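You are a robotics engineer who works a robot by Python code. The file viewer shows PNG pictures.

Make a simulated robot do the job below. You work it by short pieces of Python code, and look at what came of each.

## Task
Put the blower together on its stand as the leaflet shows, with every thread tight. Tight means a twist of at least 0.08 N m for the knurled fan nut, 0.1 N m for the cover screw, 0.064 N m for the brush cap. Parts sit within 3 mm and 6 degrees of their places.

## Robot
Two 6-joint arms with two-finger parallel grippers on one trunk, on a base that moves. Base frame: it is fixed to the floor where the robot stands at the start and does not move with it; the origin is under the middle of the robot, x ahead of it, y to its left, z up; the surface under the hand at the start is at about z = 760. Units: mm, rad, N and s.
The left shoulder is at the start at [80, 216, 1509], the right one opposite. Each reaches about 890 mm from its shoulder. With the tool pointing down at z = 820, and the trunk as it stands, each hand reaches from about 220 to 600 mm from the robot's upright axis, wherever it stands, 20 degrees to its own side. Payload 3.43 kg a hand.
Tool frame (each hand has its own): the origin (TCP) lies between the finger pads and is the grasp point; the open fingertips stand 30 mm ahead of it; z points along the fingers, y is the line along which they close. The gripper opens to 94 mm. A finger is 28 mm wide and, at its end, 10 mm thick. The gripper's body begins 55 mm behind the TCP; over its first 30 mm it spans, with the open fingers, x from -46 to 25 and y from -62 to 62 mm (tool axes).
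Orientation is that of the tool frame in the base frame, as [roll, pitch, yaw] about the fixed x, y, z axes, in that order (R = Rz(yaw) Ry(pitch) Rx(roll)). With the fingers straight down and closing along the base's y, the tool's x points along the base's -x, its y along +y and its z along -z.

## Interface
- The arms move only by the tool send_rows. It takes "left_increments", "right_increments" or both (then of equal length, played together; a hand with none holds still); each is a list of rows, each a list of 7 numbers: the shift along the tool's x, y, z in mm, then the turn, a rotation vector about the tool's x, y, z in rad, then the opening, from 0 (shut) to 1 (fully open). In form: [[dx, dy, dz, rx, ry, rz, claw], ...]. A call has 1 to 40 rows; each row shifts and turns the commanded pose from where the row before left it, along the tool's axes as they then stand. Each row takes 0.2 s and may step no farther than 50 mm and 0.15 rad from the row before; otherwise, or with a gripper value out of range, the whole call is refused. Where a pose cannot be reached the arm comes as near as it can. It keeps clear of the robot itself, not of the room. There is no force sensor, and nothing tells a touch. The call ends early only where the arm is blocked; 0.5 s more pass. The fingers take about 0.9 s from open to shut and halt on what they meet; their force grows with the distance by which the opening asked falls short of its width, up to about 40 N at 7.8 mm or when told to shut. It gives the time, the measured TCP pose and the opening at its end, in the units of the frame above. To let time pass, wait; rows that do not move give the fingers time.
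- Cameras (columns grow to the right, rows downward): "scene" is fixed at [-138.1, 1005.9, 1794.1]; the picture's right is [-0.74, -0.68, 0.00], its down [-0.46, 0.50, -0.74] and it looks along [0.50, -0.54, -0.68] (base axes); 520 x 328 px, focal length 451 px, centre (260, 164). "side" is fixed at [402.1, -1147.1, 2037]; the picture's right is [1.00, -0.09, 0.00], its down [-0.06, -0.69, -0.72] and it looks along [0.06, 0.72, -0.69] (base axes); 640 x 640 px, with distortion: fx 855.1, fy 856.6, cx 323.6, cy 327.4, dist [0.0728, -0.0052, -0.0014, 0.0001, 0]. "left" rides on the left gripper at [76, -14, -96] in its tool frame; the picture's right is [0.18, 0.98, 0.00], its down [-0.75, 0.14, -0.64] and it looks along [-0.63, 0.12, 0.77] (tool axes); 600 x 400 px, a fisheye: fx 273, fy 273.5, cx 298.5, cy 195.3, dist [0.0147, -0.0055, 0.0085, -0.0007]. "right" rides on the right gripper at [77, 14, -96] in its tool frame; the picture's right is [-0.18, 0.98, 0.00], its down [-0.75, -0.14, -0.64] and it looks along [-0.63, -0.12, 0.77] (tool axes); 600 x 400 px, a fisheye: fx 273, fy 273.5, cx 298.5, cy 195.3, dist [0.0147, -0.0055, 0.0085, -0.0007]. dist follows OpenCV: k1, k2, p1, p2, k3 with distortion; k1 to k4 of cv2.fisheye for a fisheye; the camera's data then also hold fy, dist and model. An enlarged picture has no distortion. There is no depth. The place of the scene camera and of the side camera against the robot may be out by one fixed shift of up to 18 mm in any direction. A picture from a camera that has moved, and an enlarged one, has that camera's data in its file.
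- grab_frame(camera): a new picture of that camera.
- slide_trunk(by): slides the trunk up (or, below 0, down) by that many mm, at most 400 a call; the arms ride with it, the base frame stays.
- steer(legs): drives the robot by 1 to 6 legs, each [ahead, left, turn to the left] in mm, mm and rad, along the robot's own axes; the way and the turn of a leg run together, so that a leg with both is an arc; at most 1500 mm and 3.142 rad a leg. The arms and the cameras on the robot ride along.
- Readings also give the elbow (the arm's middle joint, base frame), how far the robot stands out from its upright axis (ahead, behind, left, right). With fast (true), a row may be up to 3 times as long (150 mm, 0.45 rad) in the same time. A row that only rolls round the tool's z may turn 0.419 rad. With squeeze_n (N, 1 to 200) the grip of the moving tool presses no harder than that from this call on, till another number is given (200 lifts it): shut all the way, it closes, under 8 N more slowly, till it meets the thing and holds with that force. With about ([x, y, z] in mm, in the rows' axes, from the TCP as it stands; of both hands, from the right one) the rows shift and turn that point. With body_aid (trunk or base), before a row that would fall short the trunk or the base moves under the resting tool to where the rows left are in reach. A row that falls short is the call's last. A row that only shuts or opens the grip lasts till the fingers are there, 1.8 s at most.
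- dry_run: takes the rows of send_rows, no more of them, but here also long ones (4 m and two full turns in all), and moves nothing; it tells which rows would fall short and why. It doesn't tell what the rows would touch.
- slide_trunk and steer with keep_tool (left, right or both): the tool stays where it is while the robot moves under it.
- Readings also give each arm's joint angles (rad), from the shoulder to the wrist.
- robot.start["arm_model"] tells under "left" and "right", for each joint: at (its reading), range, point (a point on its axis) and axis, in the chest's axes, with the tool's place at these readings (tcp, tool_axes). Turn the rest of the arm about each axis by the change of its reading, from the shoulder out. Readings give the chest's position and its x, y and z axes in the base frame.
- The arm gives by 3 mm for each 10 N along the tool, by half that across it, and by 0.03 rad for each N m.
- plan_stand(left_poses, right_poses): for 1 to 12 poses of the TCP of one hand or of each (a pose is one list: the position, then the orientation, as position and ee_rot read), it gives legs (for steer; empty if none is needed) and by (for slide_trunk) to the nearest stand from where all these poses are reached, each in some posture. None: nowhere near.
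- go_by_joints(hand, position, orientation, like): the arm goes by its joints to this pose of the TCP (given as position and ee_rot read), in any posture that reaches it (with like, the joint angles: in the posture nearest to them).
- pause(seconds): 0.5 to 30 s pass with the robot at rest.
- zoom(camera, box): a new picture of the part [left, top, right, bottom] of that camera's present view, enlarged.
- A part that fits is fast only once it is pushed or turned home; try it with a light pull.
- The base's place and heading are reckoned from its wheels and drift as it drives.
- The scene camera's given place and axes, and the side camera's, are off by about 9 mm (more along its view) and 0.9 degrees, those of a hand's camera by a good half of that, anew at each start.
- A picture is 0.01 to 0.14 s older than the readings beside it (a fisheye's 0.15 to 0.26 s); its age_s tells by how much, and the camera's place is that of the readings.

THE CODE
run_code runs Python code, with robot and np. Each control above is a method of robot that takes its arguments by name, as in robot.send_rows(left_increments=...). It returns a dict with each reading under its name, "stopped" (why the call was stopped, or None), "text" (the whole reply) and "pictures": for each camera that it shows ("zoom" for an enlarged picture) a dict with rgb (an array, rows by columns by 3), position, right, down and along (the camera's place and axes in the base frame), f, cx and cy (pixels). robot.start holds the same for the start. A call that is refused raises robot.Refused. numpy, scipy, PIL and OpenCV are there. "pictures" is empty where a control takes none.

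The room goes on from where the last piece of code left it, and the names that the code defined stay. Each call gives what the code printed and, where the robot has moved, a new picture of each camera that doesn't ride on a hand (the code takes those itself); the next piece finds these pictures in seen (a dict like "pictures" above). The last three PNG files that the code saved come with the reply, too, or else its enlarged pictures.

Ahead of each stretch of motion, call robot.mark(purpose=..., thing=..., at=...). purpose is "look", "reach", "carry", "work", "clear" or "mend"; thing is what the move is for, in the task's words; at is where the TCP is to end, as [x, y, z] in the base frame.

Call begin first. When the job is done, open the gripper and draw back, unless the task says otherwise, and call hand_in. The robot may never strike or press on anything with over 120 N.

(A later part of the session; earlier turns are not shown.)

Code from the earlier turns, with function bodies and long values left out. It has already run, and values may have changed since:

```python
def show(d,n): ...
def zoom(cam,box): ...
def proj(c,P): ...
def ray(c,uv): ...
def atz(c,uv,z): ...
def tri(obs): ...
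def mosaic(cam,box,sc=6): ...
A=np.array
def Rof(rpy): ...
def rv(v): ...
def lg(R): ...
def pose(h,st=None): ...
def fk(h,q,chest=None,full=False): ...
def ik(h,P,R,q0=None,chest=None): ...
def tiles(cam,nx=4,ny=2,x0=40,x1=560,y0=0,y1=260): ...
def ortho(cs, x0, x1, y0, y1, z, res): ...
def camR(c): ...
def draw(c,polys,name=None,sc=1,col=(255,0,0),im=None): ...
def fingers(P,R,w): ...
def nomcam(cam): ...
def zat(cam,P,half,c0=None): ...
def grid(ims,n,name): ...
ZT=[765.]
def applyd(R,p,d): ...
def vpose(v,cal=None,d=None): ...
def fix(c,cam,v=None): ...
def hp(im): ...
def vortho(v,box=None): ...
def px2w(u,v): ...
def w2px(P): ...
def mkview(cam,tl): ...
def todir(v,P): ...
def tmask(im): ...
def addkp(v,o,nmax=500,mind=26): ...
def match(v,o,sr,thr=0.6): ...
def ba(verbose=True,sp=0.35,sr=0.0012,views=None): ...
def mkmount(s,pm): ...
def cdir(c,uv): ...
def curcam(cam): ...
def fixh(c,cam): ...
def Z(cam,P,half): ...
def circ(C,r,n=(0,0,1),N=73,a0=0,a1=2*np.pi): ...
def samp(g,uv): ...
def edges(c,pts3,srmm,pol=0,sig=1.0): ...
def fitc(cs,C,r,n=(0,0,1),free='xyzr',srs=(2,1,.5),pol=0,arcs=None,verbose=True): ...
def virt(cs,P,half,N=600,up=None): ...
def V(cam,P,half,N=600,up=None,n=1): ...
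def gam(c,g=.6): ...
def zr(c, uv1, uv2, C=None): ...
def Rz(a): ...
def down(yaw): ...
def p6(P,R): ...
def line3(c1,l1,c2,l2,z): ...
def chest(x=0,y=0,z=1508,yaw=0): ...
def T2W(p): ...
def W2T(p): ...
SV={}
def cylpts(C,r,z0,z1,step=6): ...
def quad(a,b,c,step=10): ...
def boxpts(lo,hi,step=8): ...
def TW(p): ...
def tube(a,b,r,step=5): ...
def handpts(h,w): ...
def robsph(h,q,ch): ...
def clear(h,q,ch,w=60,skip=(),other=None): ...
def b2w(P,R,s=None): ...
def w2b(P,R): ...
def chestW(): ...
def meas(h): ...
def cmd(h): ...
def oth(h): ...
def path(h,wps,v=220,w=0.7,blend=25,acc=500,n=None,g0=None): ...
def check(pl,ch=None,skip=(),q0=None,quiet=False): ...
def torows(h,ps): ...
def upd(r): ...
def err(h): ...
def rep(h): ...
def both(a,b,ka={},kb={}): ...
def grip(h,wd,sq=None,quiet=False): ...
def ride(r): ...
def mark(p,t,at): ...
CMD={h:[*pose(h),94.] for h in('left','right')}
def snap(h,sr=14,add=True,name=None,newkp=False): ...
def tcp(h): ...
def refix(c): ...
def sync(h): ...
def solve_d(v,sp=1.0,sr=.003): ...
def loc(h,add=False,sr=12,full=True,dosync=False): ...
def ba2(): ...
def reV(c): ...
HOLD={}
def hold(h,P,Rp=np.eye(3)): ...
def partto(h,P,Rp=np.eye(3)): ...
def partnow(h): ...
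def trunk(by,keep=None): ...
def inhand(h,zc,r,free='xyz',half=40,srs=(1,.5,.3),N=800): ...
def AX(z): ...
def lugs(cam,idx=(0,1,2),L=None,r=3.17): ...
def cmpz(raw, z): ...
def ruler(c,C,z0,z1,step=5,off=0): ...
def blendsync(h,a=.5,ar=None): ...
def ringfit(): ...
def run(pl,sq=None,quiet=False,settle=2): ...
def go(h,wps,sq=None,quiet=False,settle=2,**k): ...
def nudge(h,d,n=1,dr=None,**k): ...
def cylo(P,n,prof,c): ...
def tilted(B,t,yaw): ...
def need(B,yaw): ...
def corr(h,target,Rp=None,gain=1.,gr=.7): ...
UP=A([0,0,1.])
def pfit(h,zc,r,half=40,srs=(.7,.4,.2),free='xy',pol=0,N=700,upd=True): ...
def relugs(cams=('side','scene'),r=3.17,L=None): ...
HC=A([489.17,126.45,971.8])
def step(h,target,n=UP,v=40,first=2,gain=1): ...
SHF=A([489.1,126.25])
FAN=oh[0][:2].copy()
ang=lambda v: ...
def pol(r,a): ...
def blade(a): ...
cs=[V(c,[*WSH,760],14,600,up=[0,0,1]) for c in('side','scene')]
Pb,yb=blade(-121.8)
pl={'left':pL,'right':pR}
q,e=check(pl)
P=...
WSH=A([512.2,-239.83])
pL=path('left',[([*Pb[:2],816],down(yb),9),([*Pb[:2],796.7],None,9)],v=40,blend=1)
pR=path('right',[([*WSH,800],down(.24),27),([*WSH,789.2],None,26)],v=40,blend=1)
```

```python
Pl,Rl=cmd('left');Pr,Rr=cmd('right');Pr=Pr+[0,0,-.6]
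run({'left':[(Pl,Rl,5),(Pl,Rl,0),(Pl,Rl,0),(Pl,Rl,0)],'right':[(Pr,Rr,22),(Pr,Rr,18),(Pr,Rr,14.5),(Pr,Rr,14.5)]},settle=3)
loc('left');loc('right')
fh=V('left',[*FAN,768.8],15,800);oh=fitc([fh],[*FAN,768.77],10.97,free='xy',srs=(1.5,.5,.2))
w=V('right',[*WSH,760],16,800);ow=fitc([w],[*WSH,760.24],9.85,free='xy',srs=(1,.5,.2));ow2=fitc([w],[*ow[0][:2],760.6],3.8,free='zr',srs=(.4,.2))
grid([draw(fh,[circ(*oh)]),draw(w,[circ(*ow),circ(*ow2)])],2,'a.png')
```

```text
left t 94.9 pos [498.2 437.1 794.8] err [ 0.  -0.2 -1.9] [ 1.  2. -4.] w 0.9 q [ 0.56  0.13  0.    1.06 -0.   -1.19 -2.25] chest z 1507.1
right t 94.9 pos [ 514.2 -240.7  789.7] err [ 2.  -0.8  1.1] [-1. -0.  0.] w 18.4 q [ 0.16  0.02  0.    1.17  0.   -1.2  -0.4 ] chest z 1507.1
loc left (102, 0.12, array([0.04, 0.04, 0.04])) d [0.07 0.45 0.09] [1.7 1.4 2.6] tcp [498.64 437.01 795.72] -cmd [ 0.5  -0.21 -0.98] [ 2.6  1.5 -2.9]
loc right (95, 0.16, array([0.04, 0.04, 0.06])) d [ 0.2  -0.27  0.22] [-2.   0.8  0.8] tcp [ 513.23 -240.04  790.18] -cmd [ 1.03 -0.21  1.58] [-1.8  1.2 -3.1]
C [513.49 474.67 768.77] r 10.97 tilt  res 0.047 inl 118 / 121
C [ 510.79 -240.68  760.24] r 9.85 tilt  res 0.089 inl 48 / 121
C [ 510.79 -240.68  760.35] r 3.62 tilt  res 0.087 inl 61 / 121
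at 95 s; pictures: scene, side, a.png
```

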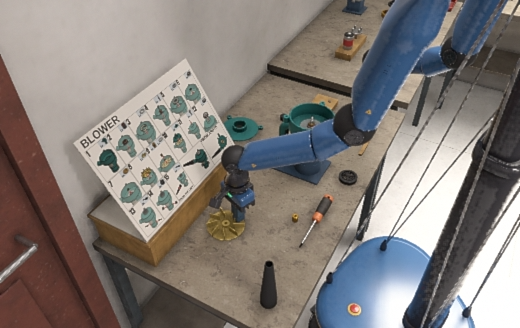

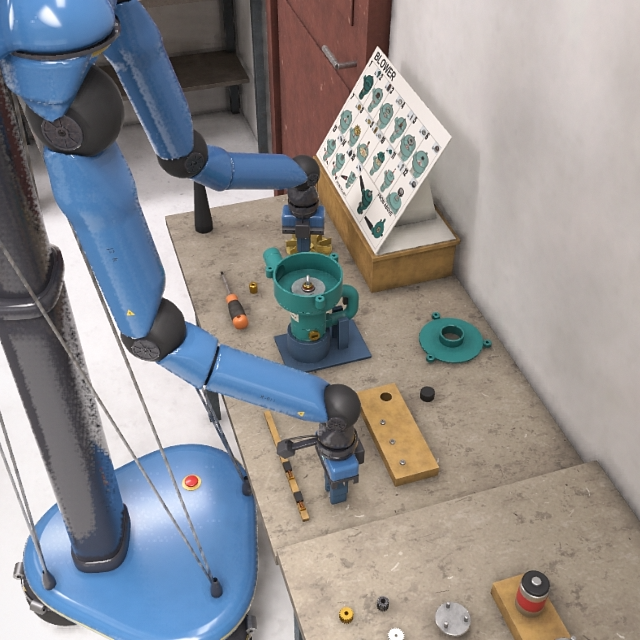

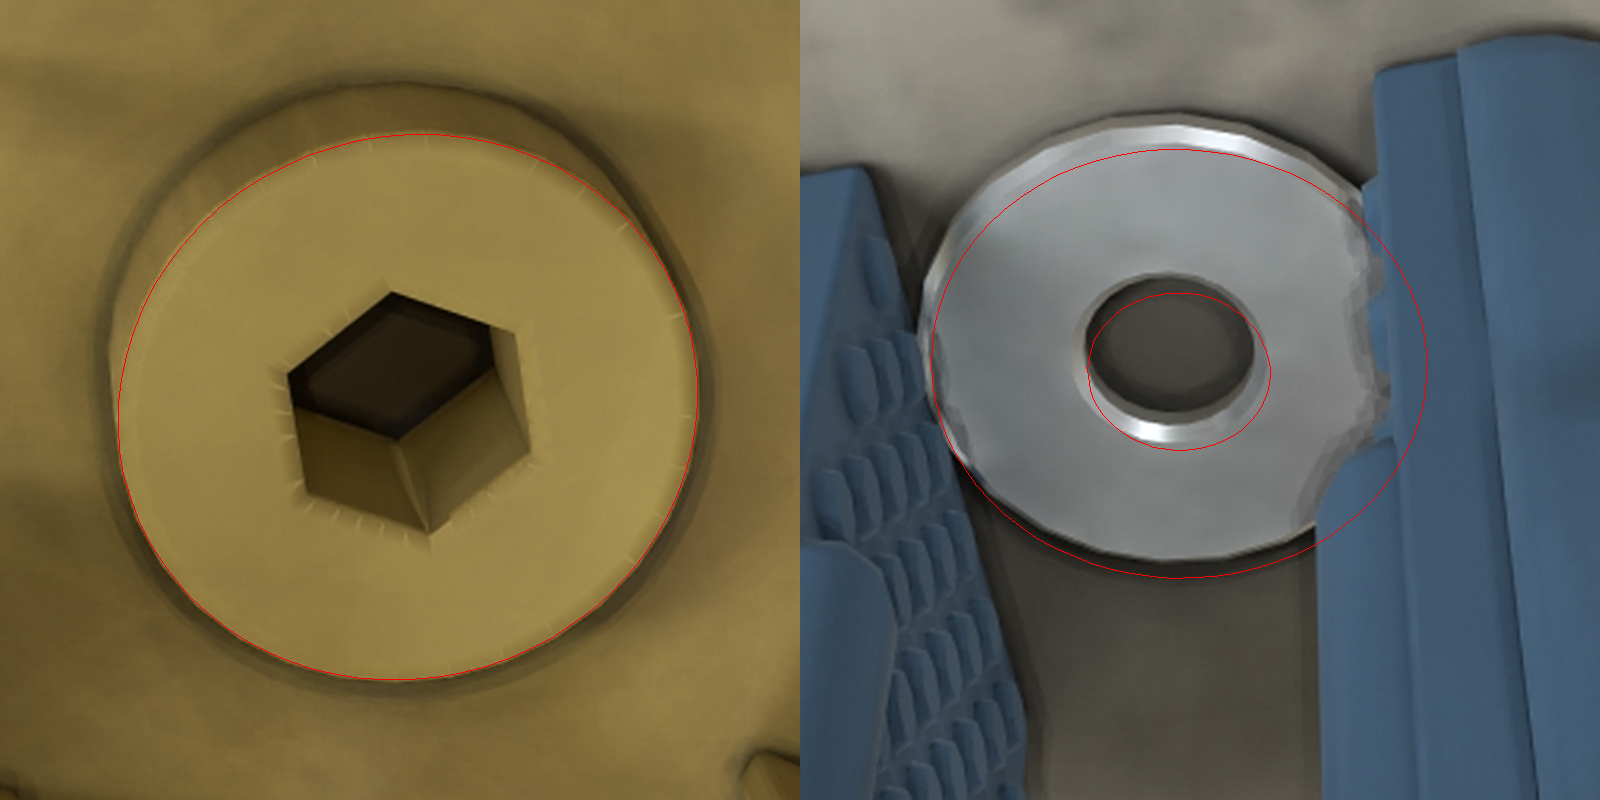

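```python
ow=fitc([w],atz(w,(370,357),760.6),3.75,free='xyr',srs=(.4,.2));hold('right',[*ow[0][:2],ZT[0]])
Hx=A([atz(fh,p,768.57) for p in((392,292),(516,332),(531,452),(429,535),(307,493),(288,374))]);c0=Hx.mean(0);FANHEX=np.mean([ang(p-c0)%60 for p in Hx]);print(FANHEX,c0)
hold('left',[*oh[0][:2],ZT[0]],Rz(np.radians(FANHEX)))
blendsync('left',.6);blendsync('right',.5)
RF=Rz(np.radians(40.2+60))
Pl,Rl=cmd('left');P1,R1=partto('left',[*SHF,987],RF);P2,_=partto('left',[*SHF,974],RF)
pL=path('left',[(Pl+[-3,0,40],None,None),([490,375,1024],Rz(.35)@Rl,None),(P1,R1,None),(P2,None,None)],blend=10,v=200)
pR=path('right',[(cmd('right')[0]+[0,0,40],None,None)],v=60)
pl={'left':pL,'right':pR};q,e=check(pl)
for p,R,g in pl['left']:
    b=p+R@HOLD['left'][0]-HC;print(int(np.hypot(*b[:2])),int(b[2]),end=' | ')
if e<.5:
    mark('carry','fan',P2);run(pl);loc('left');loc('right')
    im=pfit('left',9.81,10.97,half=18,upd=False,srs=(.6,.3,.2));im2=pfit('right',1.64,ow[1],half=16,upd=False,srs=(.6,.3,.2))
    grid([im,im2,V('side',AX(970),80,700,up=[0,0,1]),V('scene',AX(970),80,700,up=[0,0,1])],2,'a.png')
```

```text
C [ 510.02 -241.08  760.6 ] r 3.86 tilt  res 0.017 inl 99 / 121
hold right [ 3.32 -0.21 31.23] [ 0.002 -0.001 -1.   ]
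48.22873871857277 [513.528 474.653 768.57 ]
hold left [39.07 10.35 36.83] [ 0.002 -0.002 -1.   ]
left rows 16 ikerr (0.0, 15) margin (0.05, 5) dq 0.2 q [-0.44  0.02  0.    1.89  0.   -1.91 -0.34] {'housing': (12, 15), 'leaflet': (36, 0), 'shaft': (24, 15), 'table': (16, 0)}
right rows 4 ikerr (0.0, 15) margin (0.67, 5) dq 0.06 q [ 0.16 -0.03  0.    1.37 -0.   -1.34 -0.4 ] {'table': (8, 0)}
349 -203 | 348 -175 | 338 -138 | 327 -102 | 315 -65 | 303 -29 | 291 6 | 259 15 | 220 15 | 182 15 | 143 15 | 103 15 | 64 15 | 24 15 | 0 10 | 0 2 | left t 98.6 pos [ 509.8   92.1 1009.6] err [ 0.1  0.8 -1.2] [-3. -0.  3.] w 0.9 q [-0.44  0.01  0.    1.9   0.   -1.91 -0.34] chest z 1507.1
right t 98.6 pos [ 513.5 -240.1  829.4] err [ 0.8 -0.1  0. ] [ 0. -1.  2.] w 18.4 q [ 0.16 -0.03  0.    1.36  0.   -1.34 -0.39] chest z 1507.1
loc left (178, 0.15, array([0.05, 0.06, 0.03])) d [-0.63 -1.04 -0.78] [4.2 0.8 1.1] tcp [ 508.5    92.47 1010.44] -cmd [-1.12  1.12 -0.32] [1.2 4.  5.3]
loc right (139, 0.17, array([0.04, 0.04, 0.06])) d [-1.35 -0.36 -0.48] [-1.   0.9  1. ] tcp [ 513.11 -239.54  828.7 ] -cmd [ 0.39  0.39 -0.7 ] [-0.5  0.6 -1.8]
C [487.69 127.25 983.61] r 10.97 tilt  res 0.031 inl 120 / 121
  shift [-0.   -0.05  0.  ] part-axis [ -1.52   0.81 973.8 ] n [ 0.004 -0.001  1.   ]
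C [ 509.9  -240.58  799.11] r 3.86 tilt  res 0.021 inl 101 / 121
  shift [ 0.01 -0.01  0.  ] part-axis [  20.73 -367.03  797.47] n [-0. -0.  1.]
at 99 s; pictures: scene, side, a.png
```

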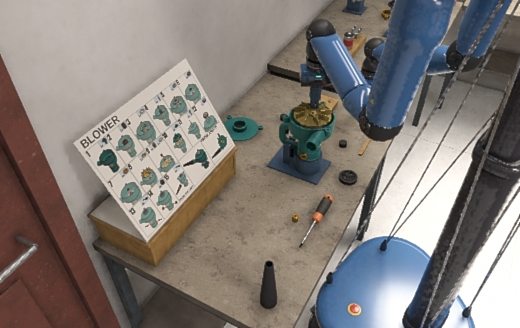

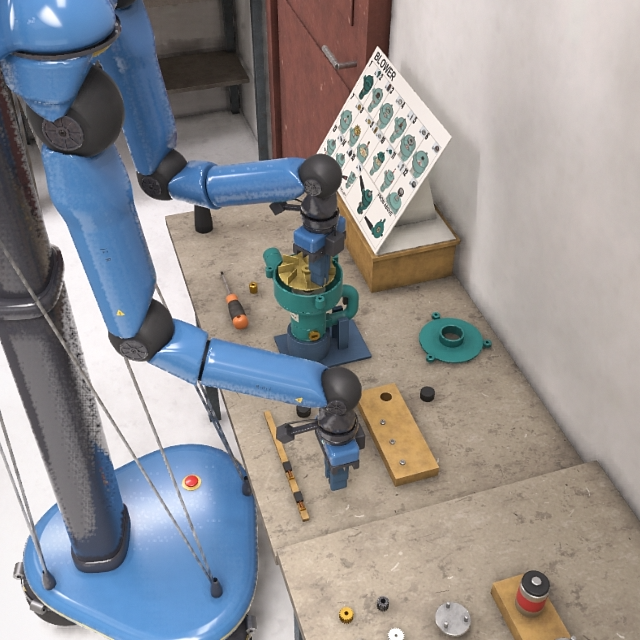

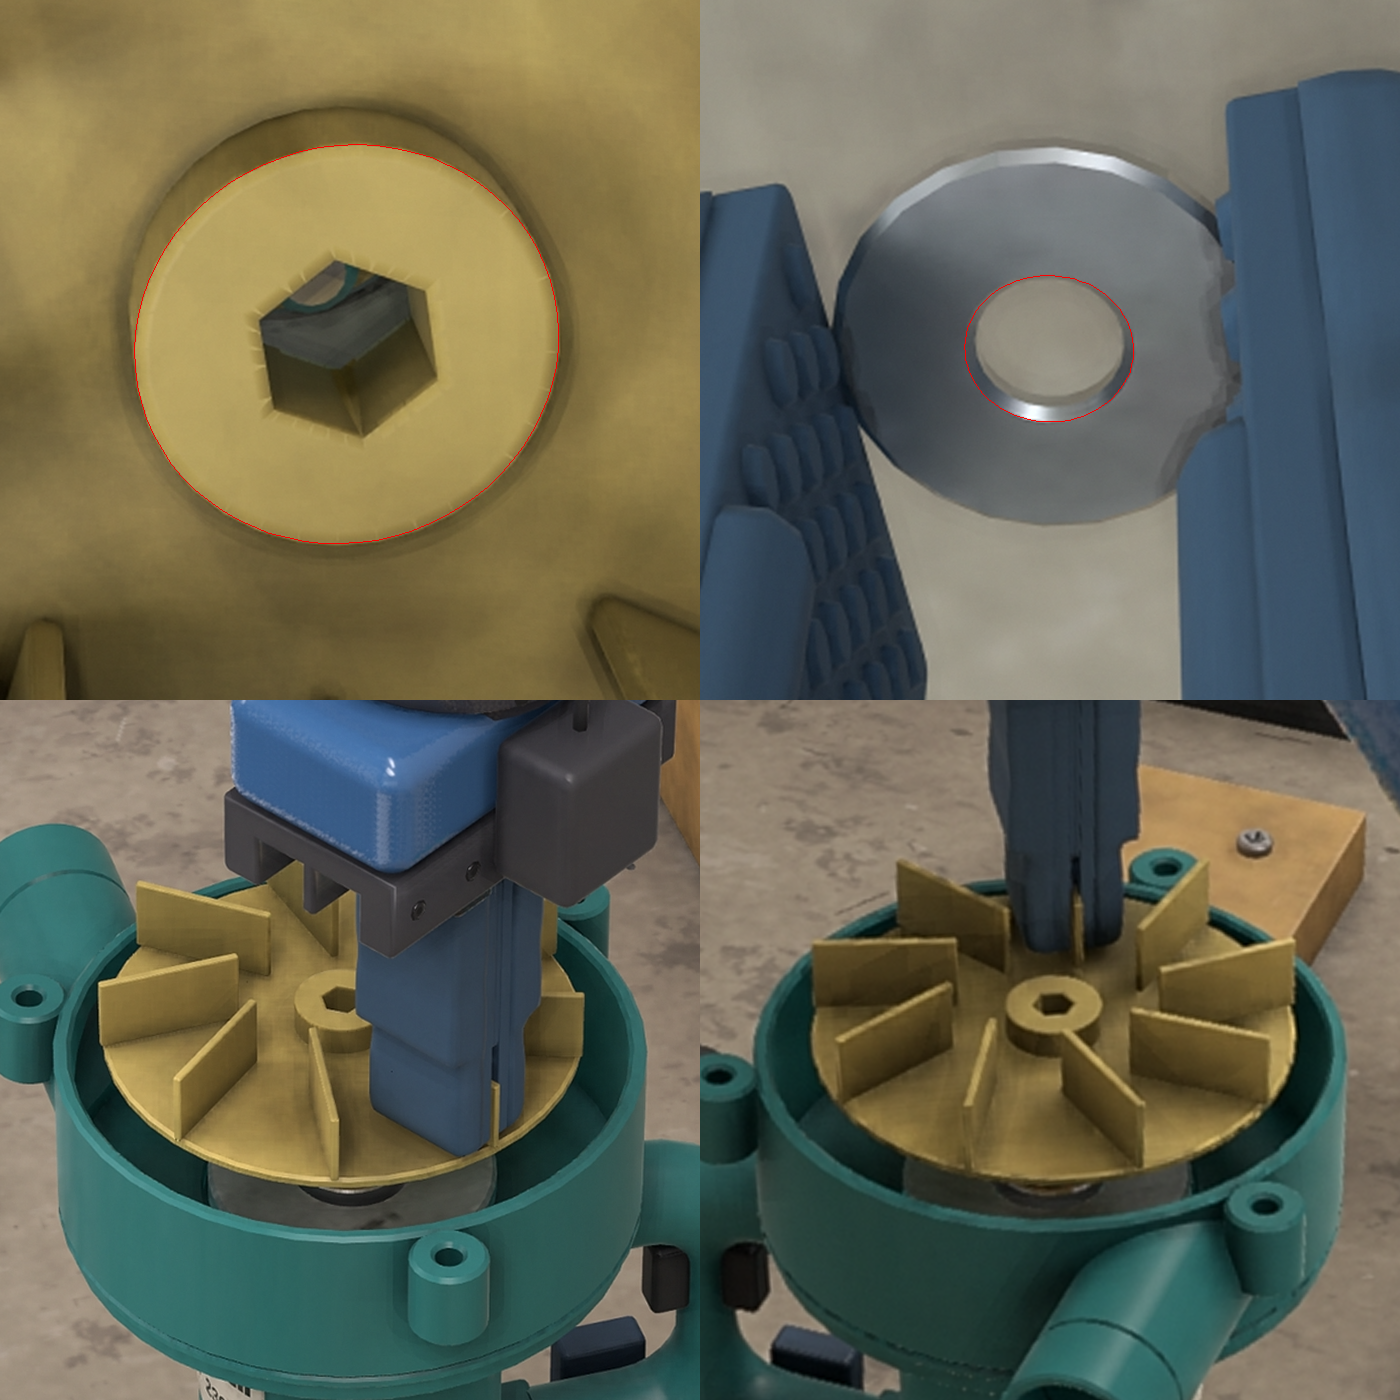

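```python
SHF=A([489.0,126.2])
P1,R1=corr('left',[*SHF,968.5],RF);go('left',[(P1+[0,0,3.5],R1,None),(P1,None,None)],v=20,blend=1);loc('left');e=partnow('left')[0]-[*SHF,0];print(e)
if np.hypot(*e[:2])<1.5:
    P1,R1=corr('left',[*SHF,956.5],None);P0=cmd('left')[0];P1[:2]=P0[:2]+.8*(P1-P0)[:2]
    go('left',[([*P1[:2],P0[2]-.8],None,None),(P1,None,None)],v=20,blend=1);loc('left')
im=pfit('left',9.81,10.97,half=18,upd=False,srs=(.6,.3,.2))
c2=V('left',AX(965),10,700);ot=fitc([c2],[*SHF,966.8],2.0,free='xy',srs=(1,.5,.2));grid([im,draw(c2,[circ(*ot)])],2,'a.png')
```

```text
left t 99.7 pos [ 511.4   89.9 1005.7] err [ 0.6 -0.3  0.2] [-9. -2. -1.] w 0.9 q [-0.44  0.01  0.    1.88  0.01 -1.89 -0.35] chest z 1507.1
loc left (170, 0.16, array([0.05, 0.06, 0.03])) d [-0.4   0.11  0.79] [ 0.2 -0.6 -0. ] tcp [ 510.08   91.1  1006.  ] -cmd [-0.66  0.91  0.45] [-7.9 -1.2 -0.9]
[  0.863  -0.428 968.852]
left t 100.9 pos [510.8  90.4 991.9] err [ 0.7 -0.1 -1.3] [-9. -2. -1.] w 0.9 q [-0.44  0.    0.    1.85  0.01 -1.85 -0.35] chest z 1507.1
loc left (157, 0.18, array([0.05, 0.06, 0.03])) d [-0.18  0.35 -0.25] [ 0.3 -1.2 -0. ] tcp [510.47  91.75 993.12] -cmd [ 0.42  1.22 -0.07] [-7.7 -1.4 -0.7]
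C [490.22 126.46 965.79] r 10.97 tilt  res 0.029 inl 121 / 121
  shift [ 0.   -0.05  0.  ] part-axis [  1.09  -0.07 955.98] n [-0.004  0.009  1.   ]
C [488.9  126.32 966.8 ] r 2.0 tilt  res 0.025 inl 104 / 121
at 101 s; pictures: scene, side, a.png
```

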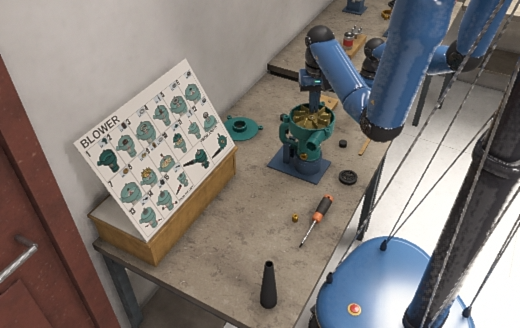

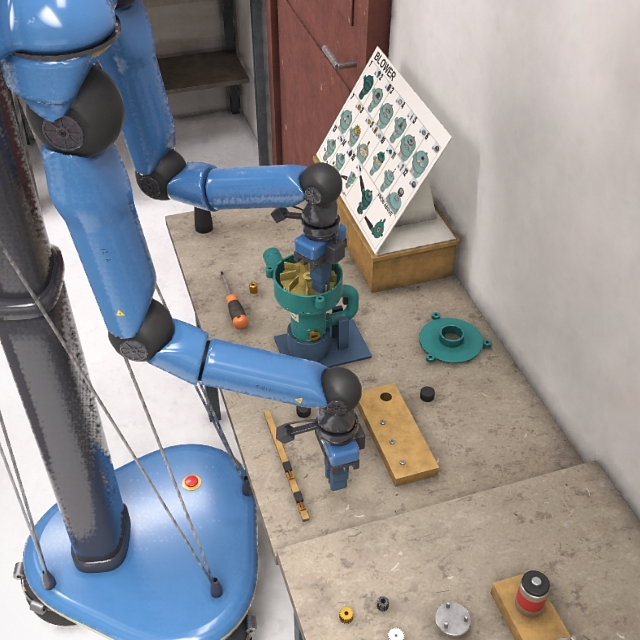

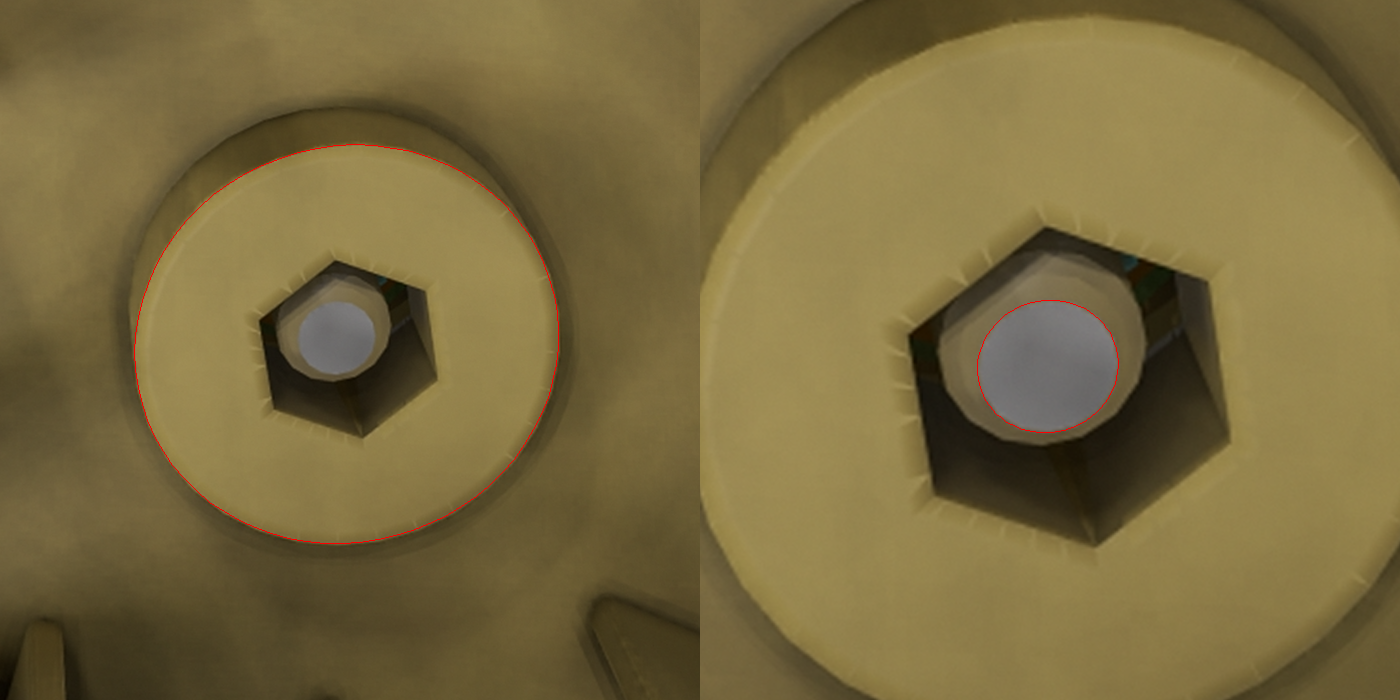

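```python
SHF=A([488.95,126.3])
nudge('left',[-1.3,0,0]);loc('left');e=partnow('left')[0]-[*SHF,0];print(e)
if np.hypot(*e[:2])<.7:
    P,R=cmd('left');Q=P-[e[0]*.8,e[1]*.8,0];dz=e[2]-944.3
    run({'left':[(Q-[0,0,z_],R,0) for z_ in(.7,2,3.5,6,9,dz)]});loc('left')
im=pfit('left',9.81,10.97,half=18,upd=False,srs=(.6,.3,.2));im.save('a.png')
```

```text
left t 101.6 pos [510.8  91.5 993.4] err [2.  1.  0.2] [-9. -2. -1.] w 0.9 q [-0.44  0.    0.    1.86  0.01 -1.85 -0.35] chest z 1507.1
loc left (159, 0.18, array([0.05, 0.06, 0.03])) d [-0.53 -0.68  0.24] [-0.1 -2.  -0.7] tcp [509.14  91.84 993.71] -cmd [0.38 1.3  0.52] [-7.5 -1.  -0.6]
[ -0.046   0.218 956.585]
left t 103.3 pos [509.2  88.8 981.8] err [ 0.4 -1.5  0.9] [-6. -0. -3.] w 0.9 q [-0.44 -0.    0.    1.82  0.   -1.81 -0.34] chest z 1507.1
loc left (145, 0.17, array([0.05, 0.05, 0.03])) d [-0.9  -0.88  0.16] [-1.7 -0.2  1.2] tcp [508.69  90.91 981.68] -cmd [-0.1   0.55  0.77] [-6.1 -2.1 -2.1]
C [488.54 125.72 954.39] r 10.97 tilt  res 0.036 inl 121 / 121
  shift [ 0.04 -0.02  0.  ] part-axis [ -0.58  -0.8  944.58] n [-0.005  0.007  1.   ]
at 103 s; pictures: scene, side, a.png
```

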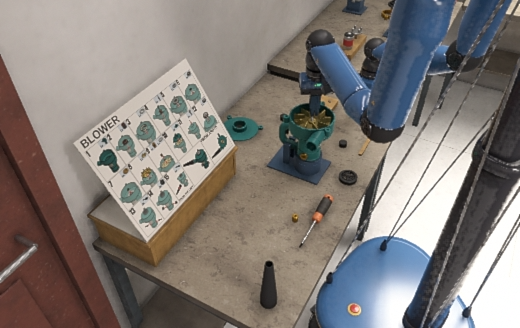

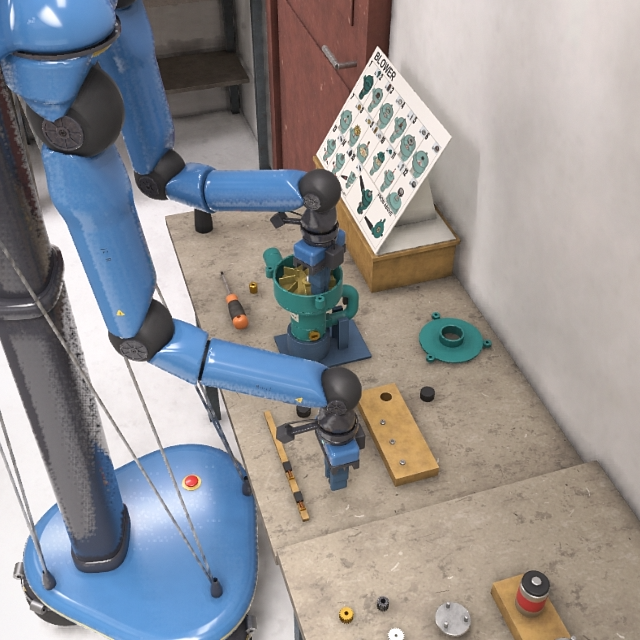

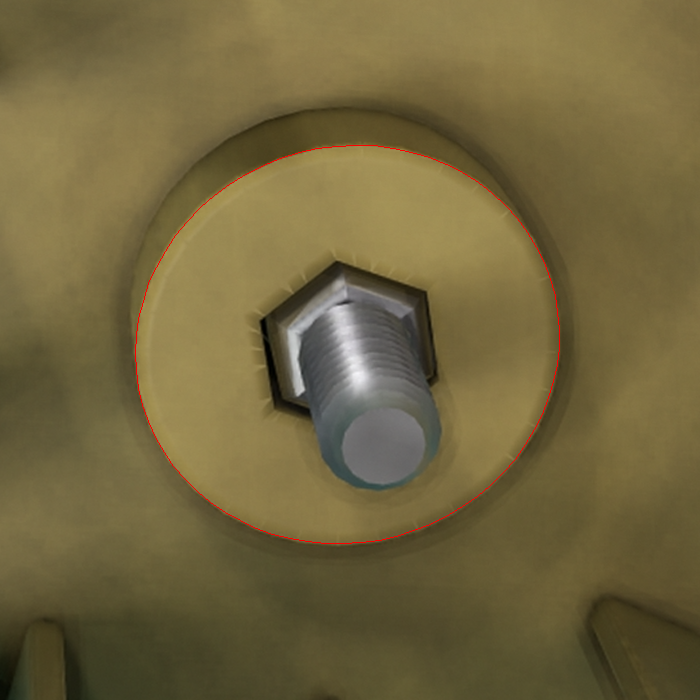

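```python
Pp,Rp=partnow('left');FROT=ang(Rp[:,0])-FANHEX+.3;print('fan turned by',FROT)
P,R=cmd('left');mark('clear','fan',P+[0,0,45])
run({'left':[(P+[.2,.5,-.3],R,0),(P+[.2,.5,-.3],R,5),(P+[.2,.5,0],R,8)]})
def bladepts(rot):
    o=[]
    for k in range(9):
        I=pol(24.0,38.2+40*k+rot);O=pol(55.3,52.6+40*k+rot);u=(O-I)/np.linalg.norm(O-I);nn=np.cross(UP,u)
        o+=[I+u*t+nn*s for t in np.arange(0,32,1.) for s in(-1,1)]
    return A(o)
BP=bladepts(FROT);best=[]
for y in np.arange(.3,1.1,.02):
    R_=down(y);q=BP@R_+HOLD['right'][0]*[1,1,0]
    d=np.hypot(np.maximum(abs(q[:,0])-14,0),np.maximum(abs(q[:,1])-21.3,0)).min();best.append((round(d,2),round(y,2)))
print(sorted(best)[-6:])
NUT=atz(SV['nut','scene'],(216,212),779);print(NUT)
cs=[V(c,[*NUT[:2],770],20,600,up=[0,0,1]) for c in('side','scene')];grid(cs,2,'a.png')
```

```text
fan turned by 51.936430804732694
left t 104.8 pos [511.   90.6 981.2] err [ 2.  -0.2  0.3] [-5. -5.  3.] w 7.3 q [-0.44 -0.    0.    1.82  0.   -1.81 -0.34] chest z 1507.1
[(np.float64(0.0), np.float64(1.04)), (np.float64(0.0), np.float64(1.06)), (np.float64(0.0), np.float64(1.08)), (np.float64(0.06), np.float64(0.92)), (np.float64(0.24), np.float64(0.88)), (np.float64(0.4), np.float64(0.9))]
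[377.048 325.441 779.   ]
at 105 s; pictures: scene, side, a.png
```

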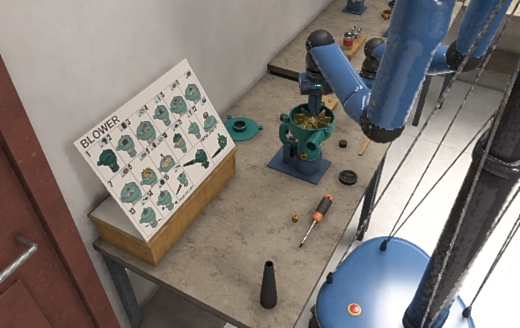

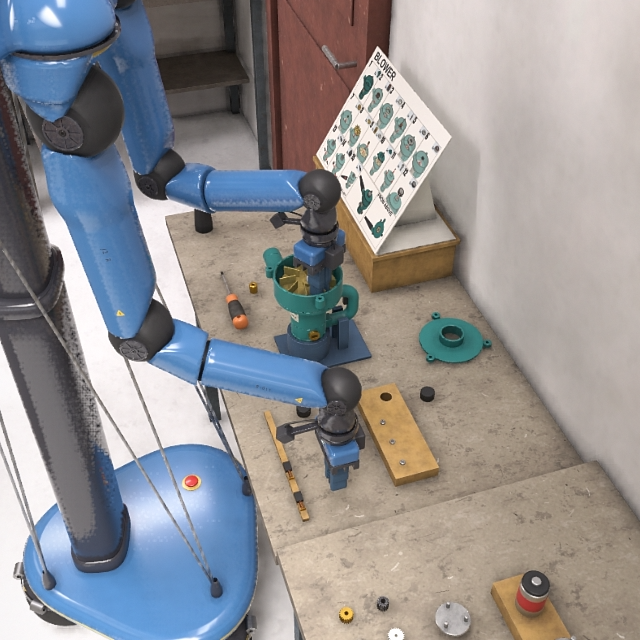

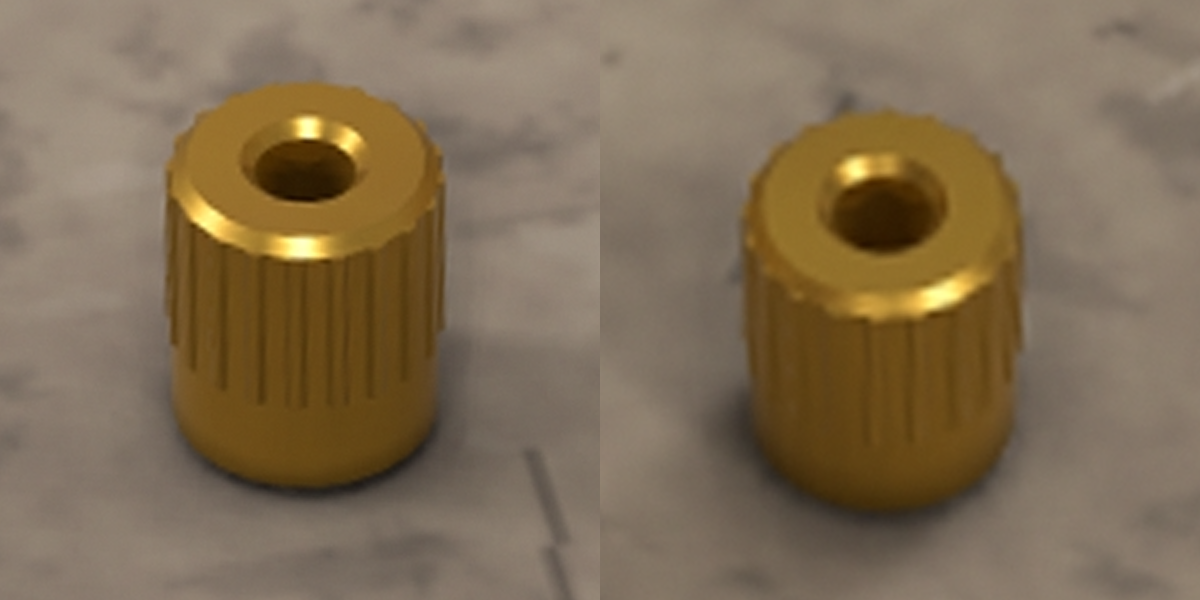

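```python
P,e=tri([(cs[0],(305,158)),(cs[1],(283,201))]);print(P,e);on=fitc(cs,P,4.2,srs=(.5,.3,.2));NUT=on[0].copy()
loc('left');blendsync('left',.5);blendsync('right',.5)
P,R=cmd('left');Pr,Rr=cmd('right')
pL=path('left',[(P+[0,0,38],None,None),([*NUT[:2]+[8,-14],1015],down(.2),30),([*NUT[:2],845],down(.3),32)],blend=20,n=15)
P1,R1=partto('right',[*SHF,987],Rz(.9-.24));P2,_=partto('right',[*SHF,970.5],Rz(.9-.24))
pR=path('right',[([505,-130,1018],Rz(.2)@Rr,None),(P1,R1,None),(P2,None,None)],blend=10,n=17)
pl={'left':pL,'right':pR};q,e=check(pl)
for p,R,g in pl['right']:
    b=p+R@HOLD['right'][0]-HC;print(int(np.hypot(*b[:2])),int(b[2]),end=' | ')
if e<.5:
    mark('carry','washer',P2);run(pl);loc('right');loc('left',add=True)
    im=pfit('right',1.64,3.86,half=16,upd=False,srs=(.6,.3,.2))
    c=V('side',AX(960),14,700,up=[0,0,1]);ot=fitc([c],[*SHF,966.8],2.0,free='xy',srs=(1,.5,.2))
    na=V('left',NUT,14,700);on=fitc([na]+cs,NUT,4.2,srs=(.5,.3,.2))
    grid([im,draw(c,[circ(*ot)]),draw(na,[circ(*on)]),V('right',AX(960),45,700)],2,'a.png')
```

```text
[377.376 326.854 781.168] [0.0038646360184458575, 0.003864636018567084]
C [377.4  326.93 781.  ] r 4.33 tilt  res 0.039 inl 229 / 242
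loc left (145, 0.16, array([0.05, 0.05, 0.03])) d [-0.56 -0.51 -0.19] [-0.2 -0.7 -0.7] tcp [508.56  91.53 981.  ] -cmd [-0.43  0.67  0.1 ] [-4.  -1.1  2. ]
left rows 15 ikerr (0.0, 16) margin (0.07, 5) dq 0.15 q [ 0.42 -0.37  0.    1.72  0.   -1.35 -0.12] {'housing': (5, 0), 'shaft': (19, 0), 'table': (55, 14)}
right rows 17 ikerr (0.0, 16) margin (0.07, 5) dq 0.11 q [-0.81  0.24  0.    1.59 -0.   -1.82 -0.08] {'housing': (16, 12), 'shaft': (5, 16), 'table': (45, 0)}
364 -168 | 355 -152 | 339 -125 | 322 -95 | 304 -65 | 287 -35 | 270 -5 | 247 14 | 212 15 | 177 15 | 143 15 | 108 15 | 74 15 | 39 15 | 8 15 | 0 4 | 0 -1 | ["left hand out of reach, approached as far as the arm can: row 13 (row 13: the arm would meet the robot's body; short by 34.0 mm and 0.017 rad)"]
left t 108.3 pos [381.  320.1 913.7] err [ 3.6 -6.8 68.7] [  2.  -6. -39.] w 31.5 q [ 0.39 -0.41  0.    1.97  0.   -1.55 -0.14] chest z 1507.1
right t 108.3 pos [ 493.1   56.6 1019.6] err [  2.3 -72.5  17.9] [   6.   -2. -129.] w 18.4 q [-0.68  0.11  0.    1.8   0.   -1.91 -0.09] chest z 1507.1
loc right (409, 0.11, array([0.02, 0.02, 0.01])) d [-1.44 -0.52 -0.1 ] [0.4 0.6 0.9] tcp [ 492.89   56.3  1019.03] -cmd [  2.04 -72.79  17.3 ] [   5.9   -2.  -130.4]
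loc left (291, 0.14, array([0.02, 0.03, 0.02])) d [-0.35 -0.65 -0.21] [2.4 0.3 0. ] tcp [380.15 320.99 914.07] -cmd [ 2.75 -5.95 69.07] [  1.8  -5.4 -41. ]
C [490.74  53.96 989.43] r 3.86 tilt  res 0.023 inl 97 / 121
  shift [0.03 0.01 0.  ] part-axis [  1.58 -72.48 987.79] n [-0.002 -0.006  1.   ]
C [489.22 126.46 966.8 ] r 2.0 tilt  res 0.05 inl 34 / 121
C [377.37 326.9  781.01] r 4.35 tilt  res 0.036 inl 338 / 363
at 108 s; pictures: scene, side, a.png
```

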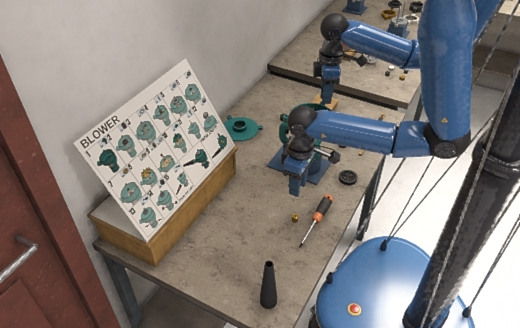

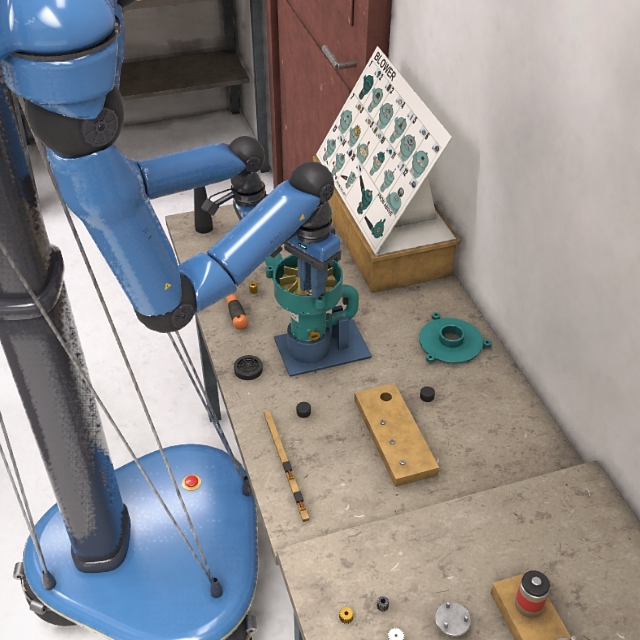

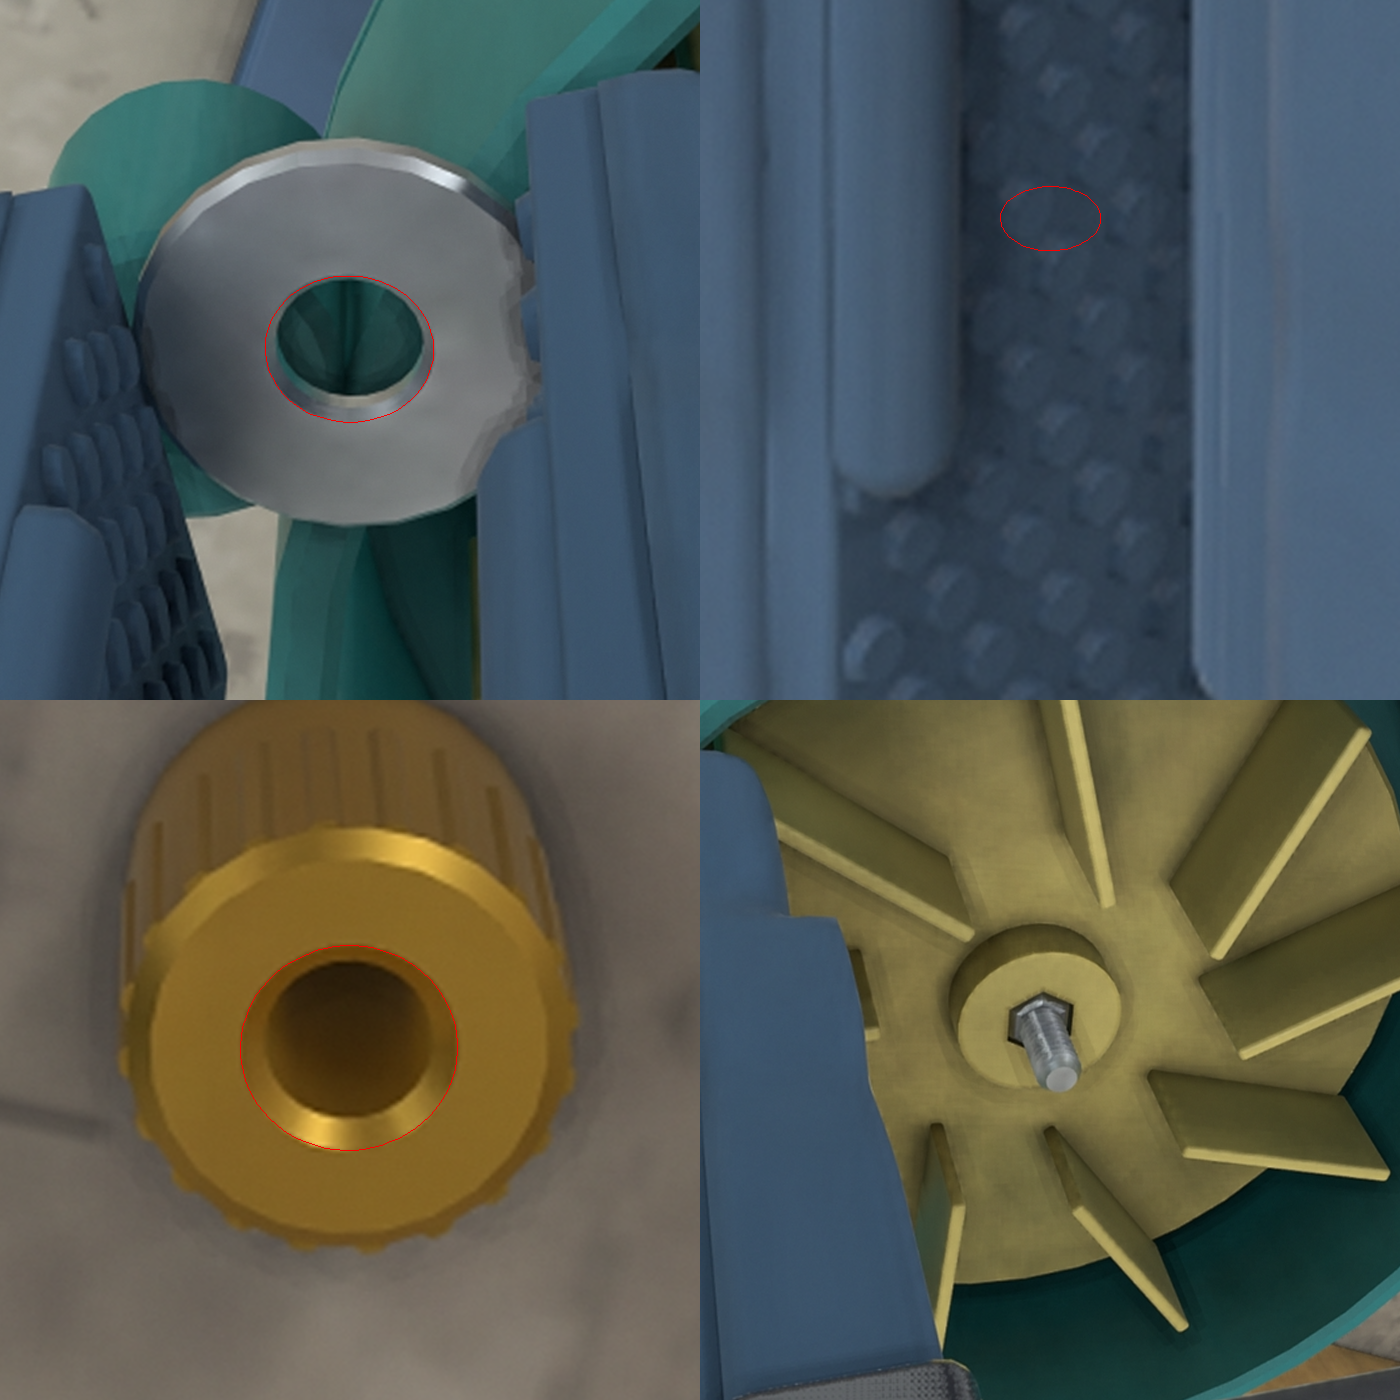

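```python
for h in CMD: sync(h)
def dry(pl,show_=False):
    N=max(len(v) for v in pl.values());pl={h:list(v)+[v[-1]]*(N-len(v)) for h,v in pl.items()}
    r=robot.dry_run(**{h+'_increments':torows(h,v[:40]) for h,v in pl.items()})
    if show_: print(r)
    return r
r=dry({'left':[(A([*NUT[:2],799]),down(.3),30)]},True)
r=dry({'left':path('left',[([400,345,900],down(.3),30),([392,338,830],None,30),([*NUT[:2],817],None,30),([*NUT[:2],799],None,30)])},True)
r=dry({'left':[(cmd('left')[0]+[10,0,0],down(.3),30)]},True)
```

```text
{'stopped': None, 'text': 'every row is in reach', 'every row is in reach': '', 'pictures': {}}
{'stopped': None, 'text': 'every row is in reach', 'every row is in reach': '', 'pictures': {}}
{'stopped': None, 'text': 'every row is in reach', 'every row is in reach': '', 'pictures': {}}
at 108 s; pictures: scene, side
```

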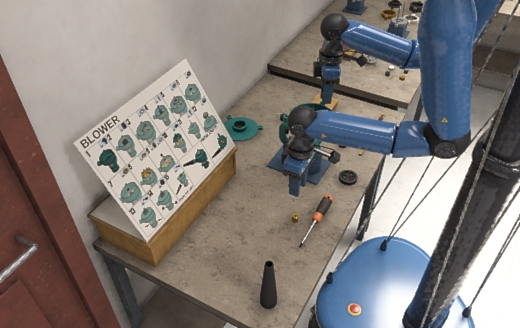

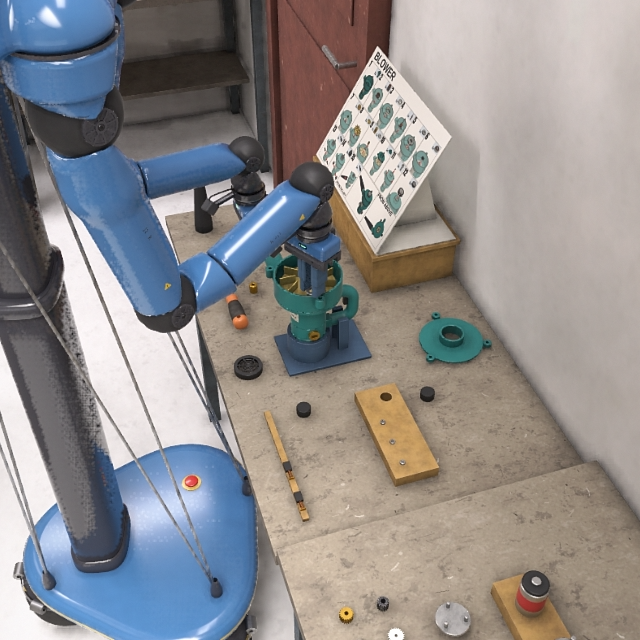

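```python
s=open('motion.py').read()
s=s.replace("        if sq: kw['squeeze_n']=sq\n","        dr=robot.dry_run(**kw)['text']\n        if 'every row is in reach' not in dr: raise RuntimeError('dry run: '+dr)\n        if sq: kw['squeeze_n']=sq\n")
s=s.replace("        if r['stopped']:\n            print('STOPPED'","        if r['stopped'] or 'out of reach' in r['text']:\n            print('STOPPED'")
open('motion.py','w').write(s);exec(s[s.index('def run('):s.index('def ride(')])
NUT=on[0].copy()
pL=path('left',[([396,340,895],down(.3),32),([388,335,840],None,32),([*NUT[:2],820],None,32)],blend=15,v=120)
pR=path('right',[(P1,R1,None),(P2,None,None)],blend=8,v=100)
run({'left':pL,'right':pR});loc('right');loc('left')
im=pfit('right',1.64,3.86,half=16,upd=False,srs=(.6,.3,.2))
c=V('side',AX(960),14,700,up=[0,0,1]);c2=V('right',AX(965),10,700);ot=fitc([c2],[*SHF,966.8],2.0,free='xy',srs=(1,.5,.2))
grid([im,draw(c2,[circ(*ot)])],2,'a.png')
```

```text
left t 110.0 pos [379.7 326.  820. ] err [ 2.3 -0.9  0. ] [ 4.  2. -3.] w 31.5 q [ 0.4  -0.34  0.    1.61 -0.   -1.27 -0.1 ] chest z 1507.1
right t 110.0 pos [ 490.1  125.5 1003.7] err [-0.7 -3.6  2. ] [-5. -1. -1.] w 18.4 q [-0.81  0.23  0.    1.59 -0.   -1.83 -0.09] chest z 1507.1
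loc right (282, 0.11, array([0.03, 0.03, 0.02])) d [0.55 1.09 0.2 ] [-2.  -0.1  0. ] tcp [ 491.88  126.64 1001.28] -cmd [ 1.03 -2.45 -0.45] [-7.3  2.4 -0.8]
loc left (211, 0.14, array([0.02, 0.02, 0.02])) d [ 0.84 -0.   -0.07] [-1.   1.6 -0.9] tcp [380.87 325.74 819.98] -cmd [ 3.5  -1.16 -0.02] [ 3.2  5.9 -1. ]
C [489.94 123.65 971.72] r 3.86 tilt  res 0.02 inl 101 / 121
  shift [0.03 0.02 0.  ] part-axis [  0.76  -2.81 970.08] n [0.002 0.007 1.   ]
C [489.07 126.11 966.8 ] r 2.0 tilt  res 0.047 inl 67 / 121
at 110 s; pictures: scene, side, a.png
```

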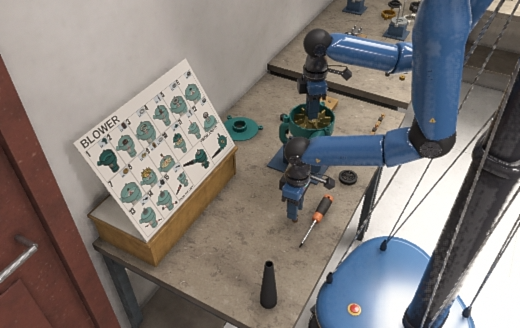

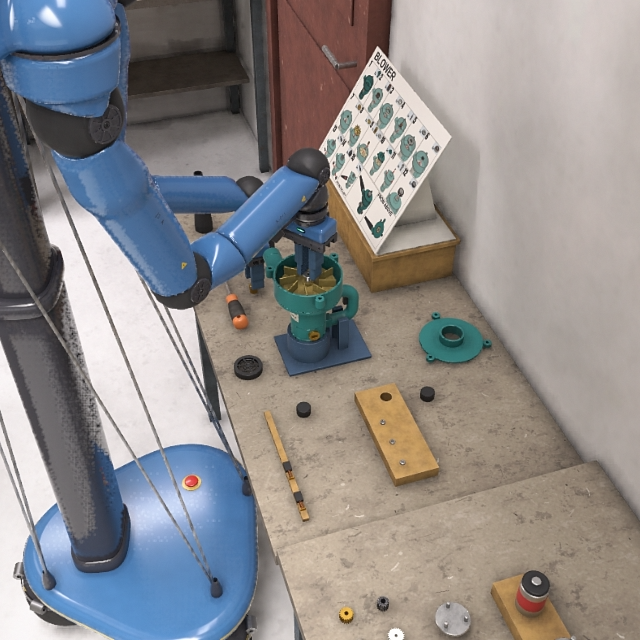

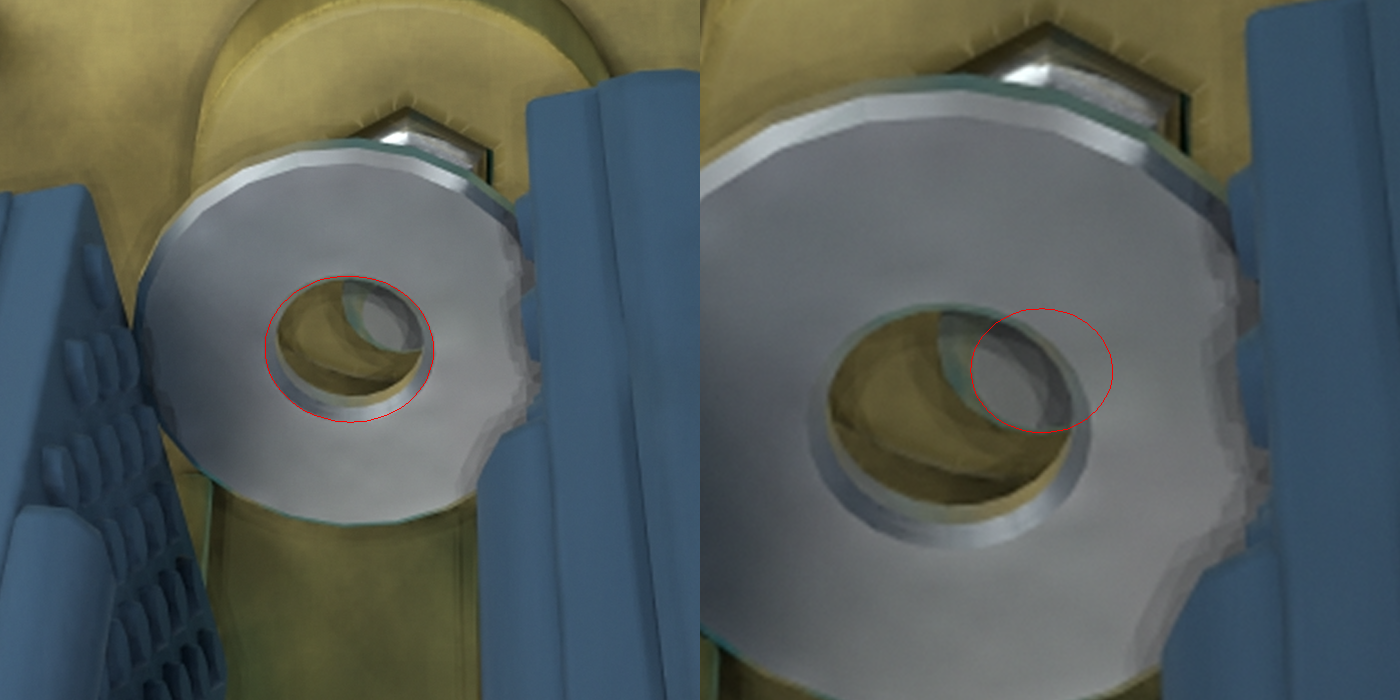

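```python
def servo(h,target,tol=.35,ax=UP,it=3,gain=.9,part=True):
    for i in range(it+1):
        e=(partnow(h)[0] if part else tcp(h)[0])-A(target,float);e=e-(e@ax)*ax
        if np.linalg.norm(e)<tol or i==it: print('servo',h,e.round(2));return e
        nudge(h,-gain*e,quiet=True);loc(h)
e=partnow('right')[0]-[*SHF,968];P,R=cmd('right');g=CMD['right'][2]
blendsync('left',.9,.6)
run({'right':[(P-e*[.6,.6,.3],R,g),(P-e,R,g)],'left':path('left',[([*NUT[:2],815],down(.3),30),([*NUT[:2],801.5],None,28)],v=40,blend=1)})
loc('right');loc('left')
c2=V('right',AX(965),10,700);ot=fitc([c2],[*SHF,966.8],2.0,free='xy',srs=(1,.5,.2));print(partnow('right')[0])
grid([draw(c2,[circ(*ot)]),V('left',NUT,25,700)],2,'a.png')
```

```text
right t 111.1 pos [ 491.9  129.1 1000.1] err [ 2.  -2.7  0.5] [-5. -1. -1.] w 18.4 q [-0.82  0.24  0.    1.58 -0.   -1.82 -0.08] chest z 1507.1
left t 111.1 pos [377.5 326.1 801.4] err [ 0.1 -0.8 -0.1] [-3. -1. -1.] w 28.5 q [ 0.43 -0.32  0.    1.53  0.   -1.21 -0.13] chest z 1507.1
loc right (266, 0.12, array([0.03, 0.03, 0.02])) d [ 0.85  0.38 -0.8 ] [ 1.3 -0.1  2.1] tcp [491.32 129.14 999.37] -cmd [ 1.42 -2.63 -0.27] [-5.8  1.  -0.7]
loc left (184, 0.13, array([0.02, 0.02, 0.02])) d [-0.36  0.24  0.07] [-1.1  0.7  0. ] tcp [376.37 326.6  800.69] -cmd [-0.99 -0.3  -0.81] [-4.3  0.1 -1.1]
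C [489.11 126.08 966.8 ] r 2.0 tilt  res 0.071 inl 103 / 121
[489.391 126.172 968.168]
at 111 s; pictures: scene, side, a.png
```

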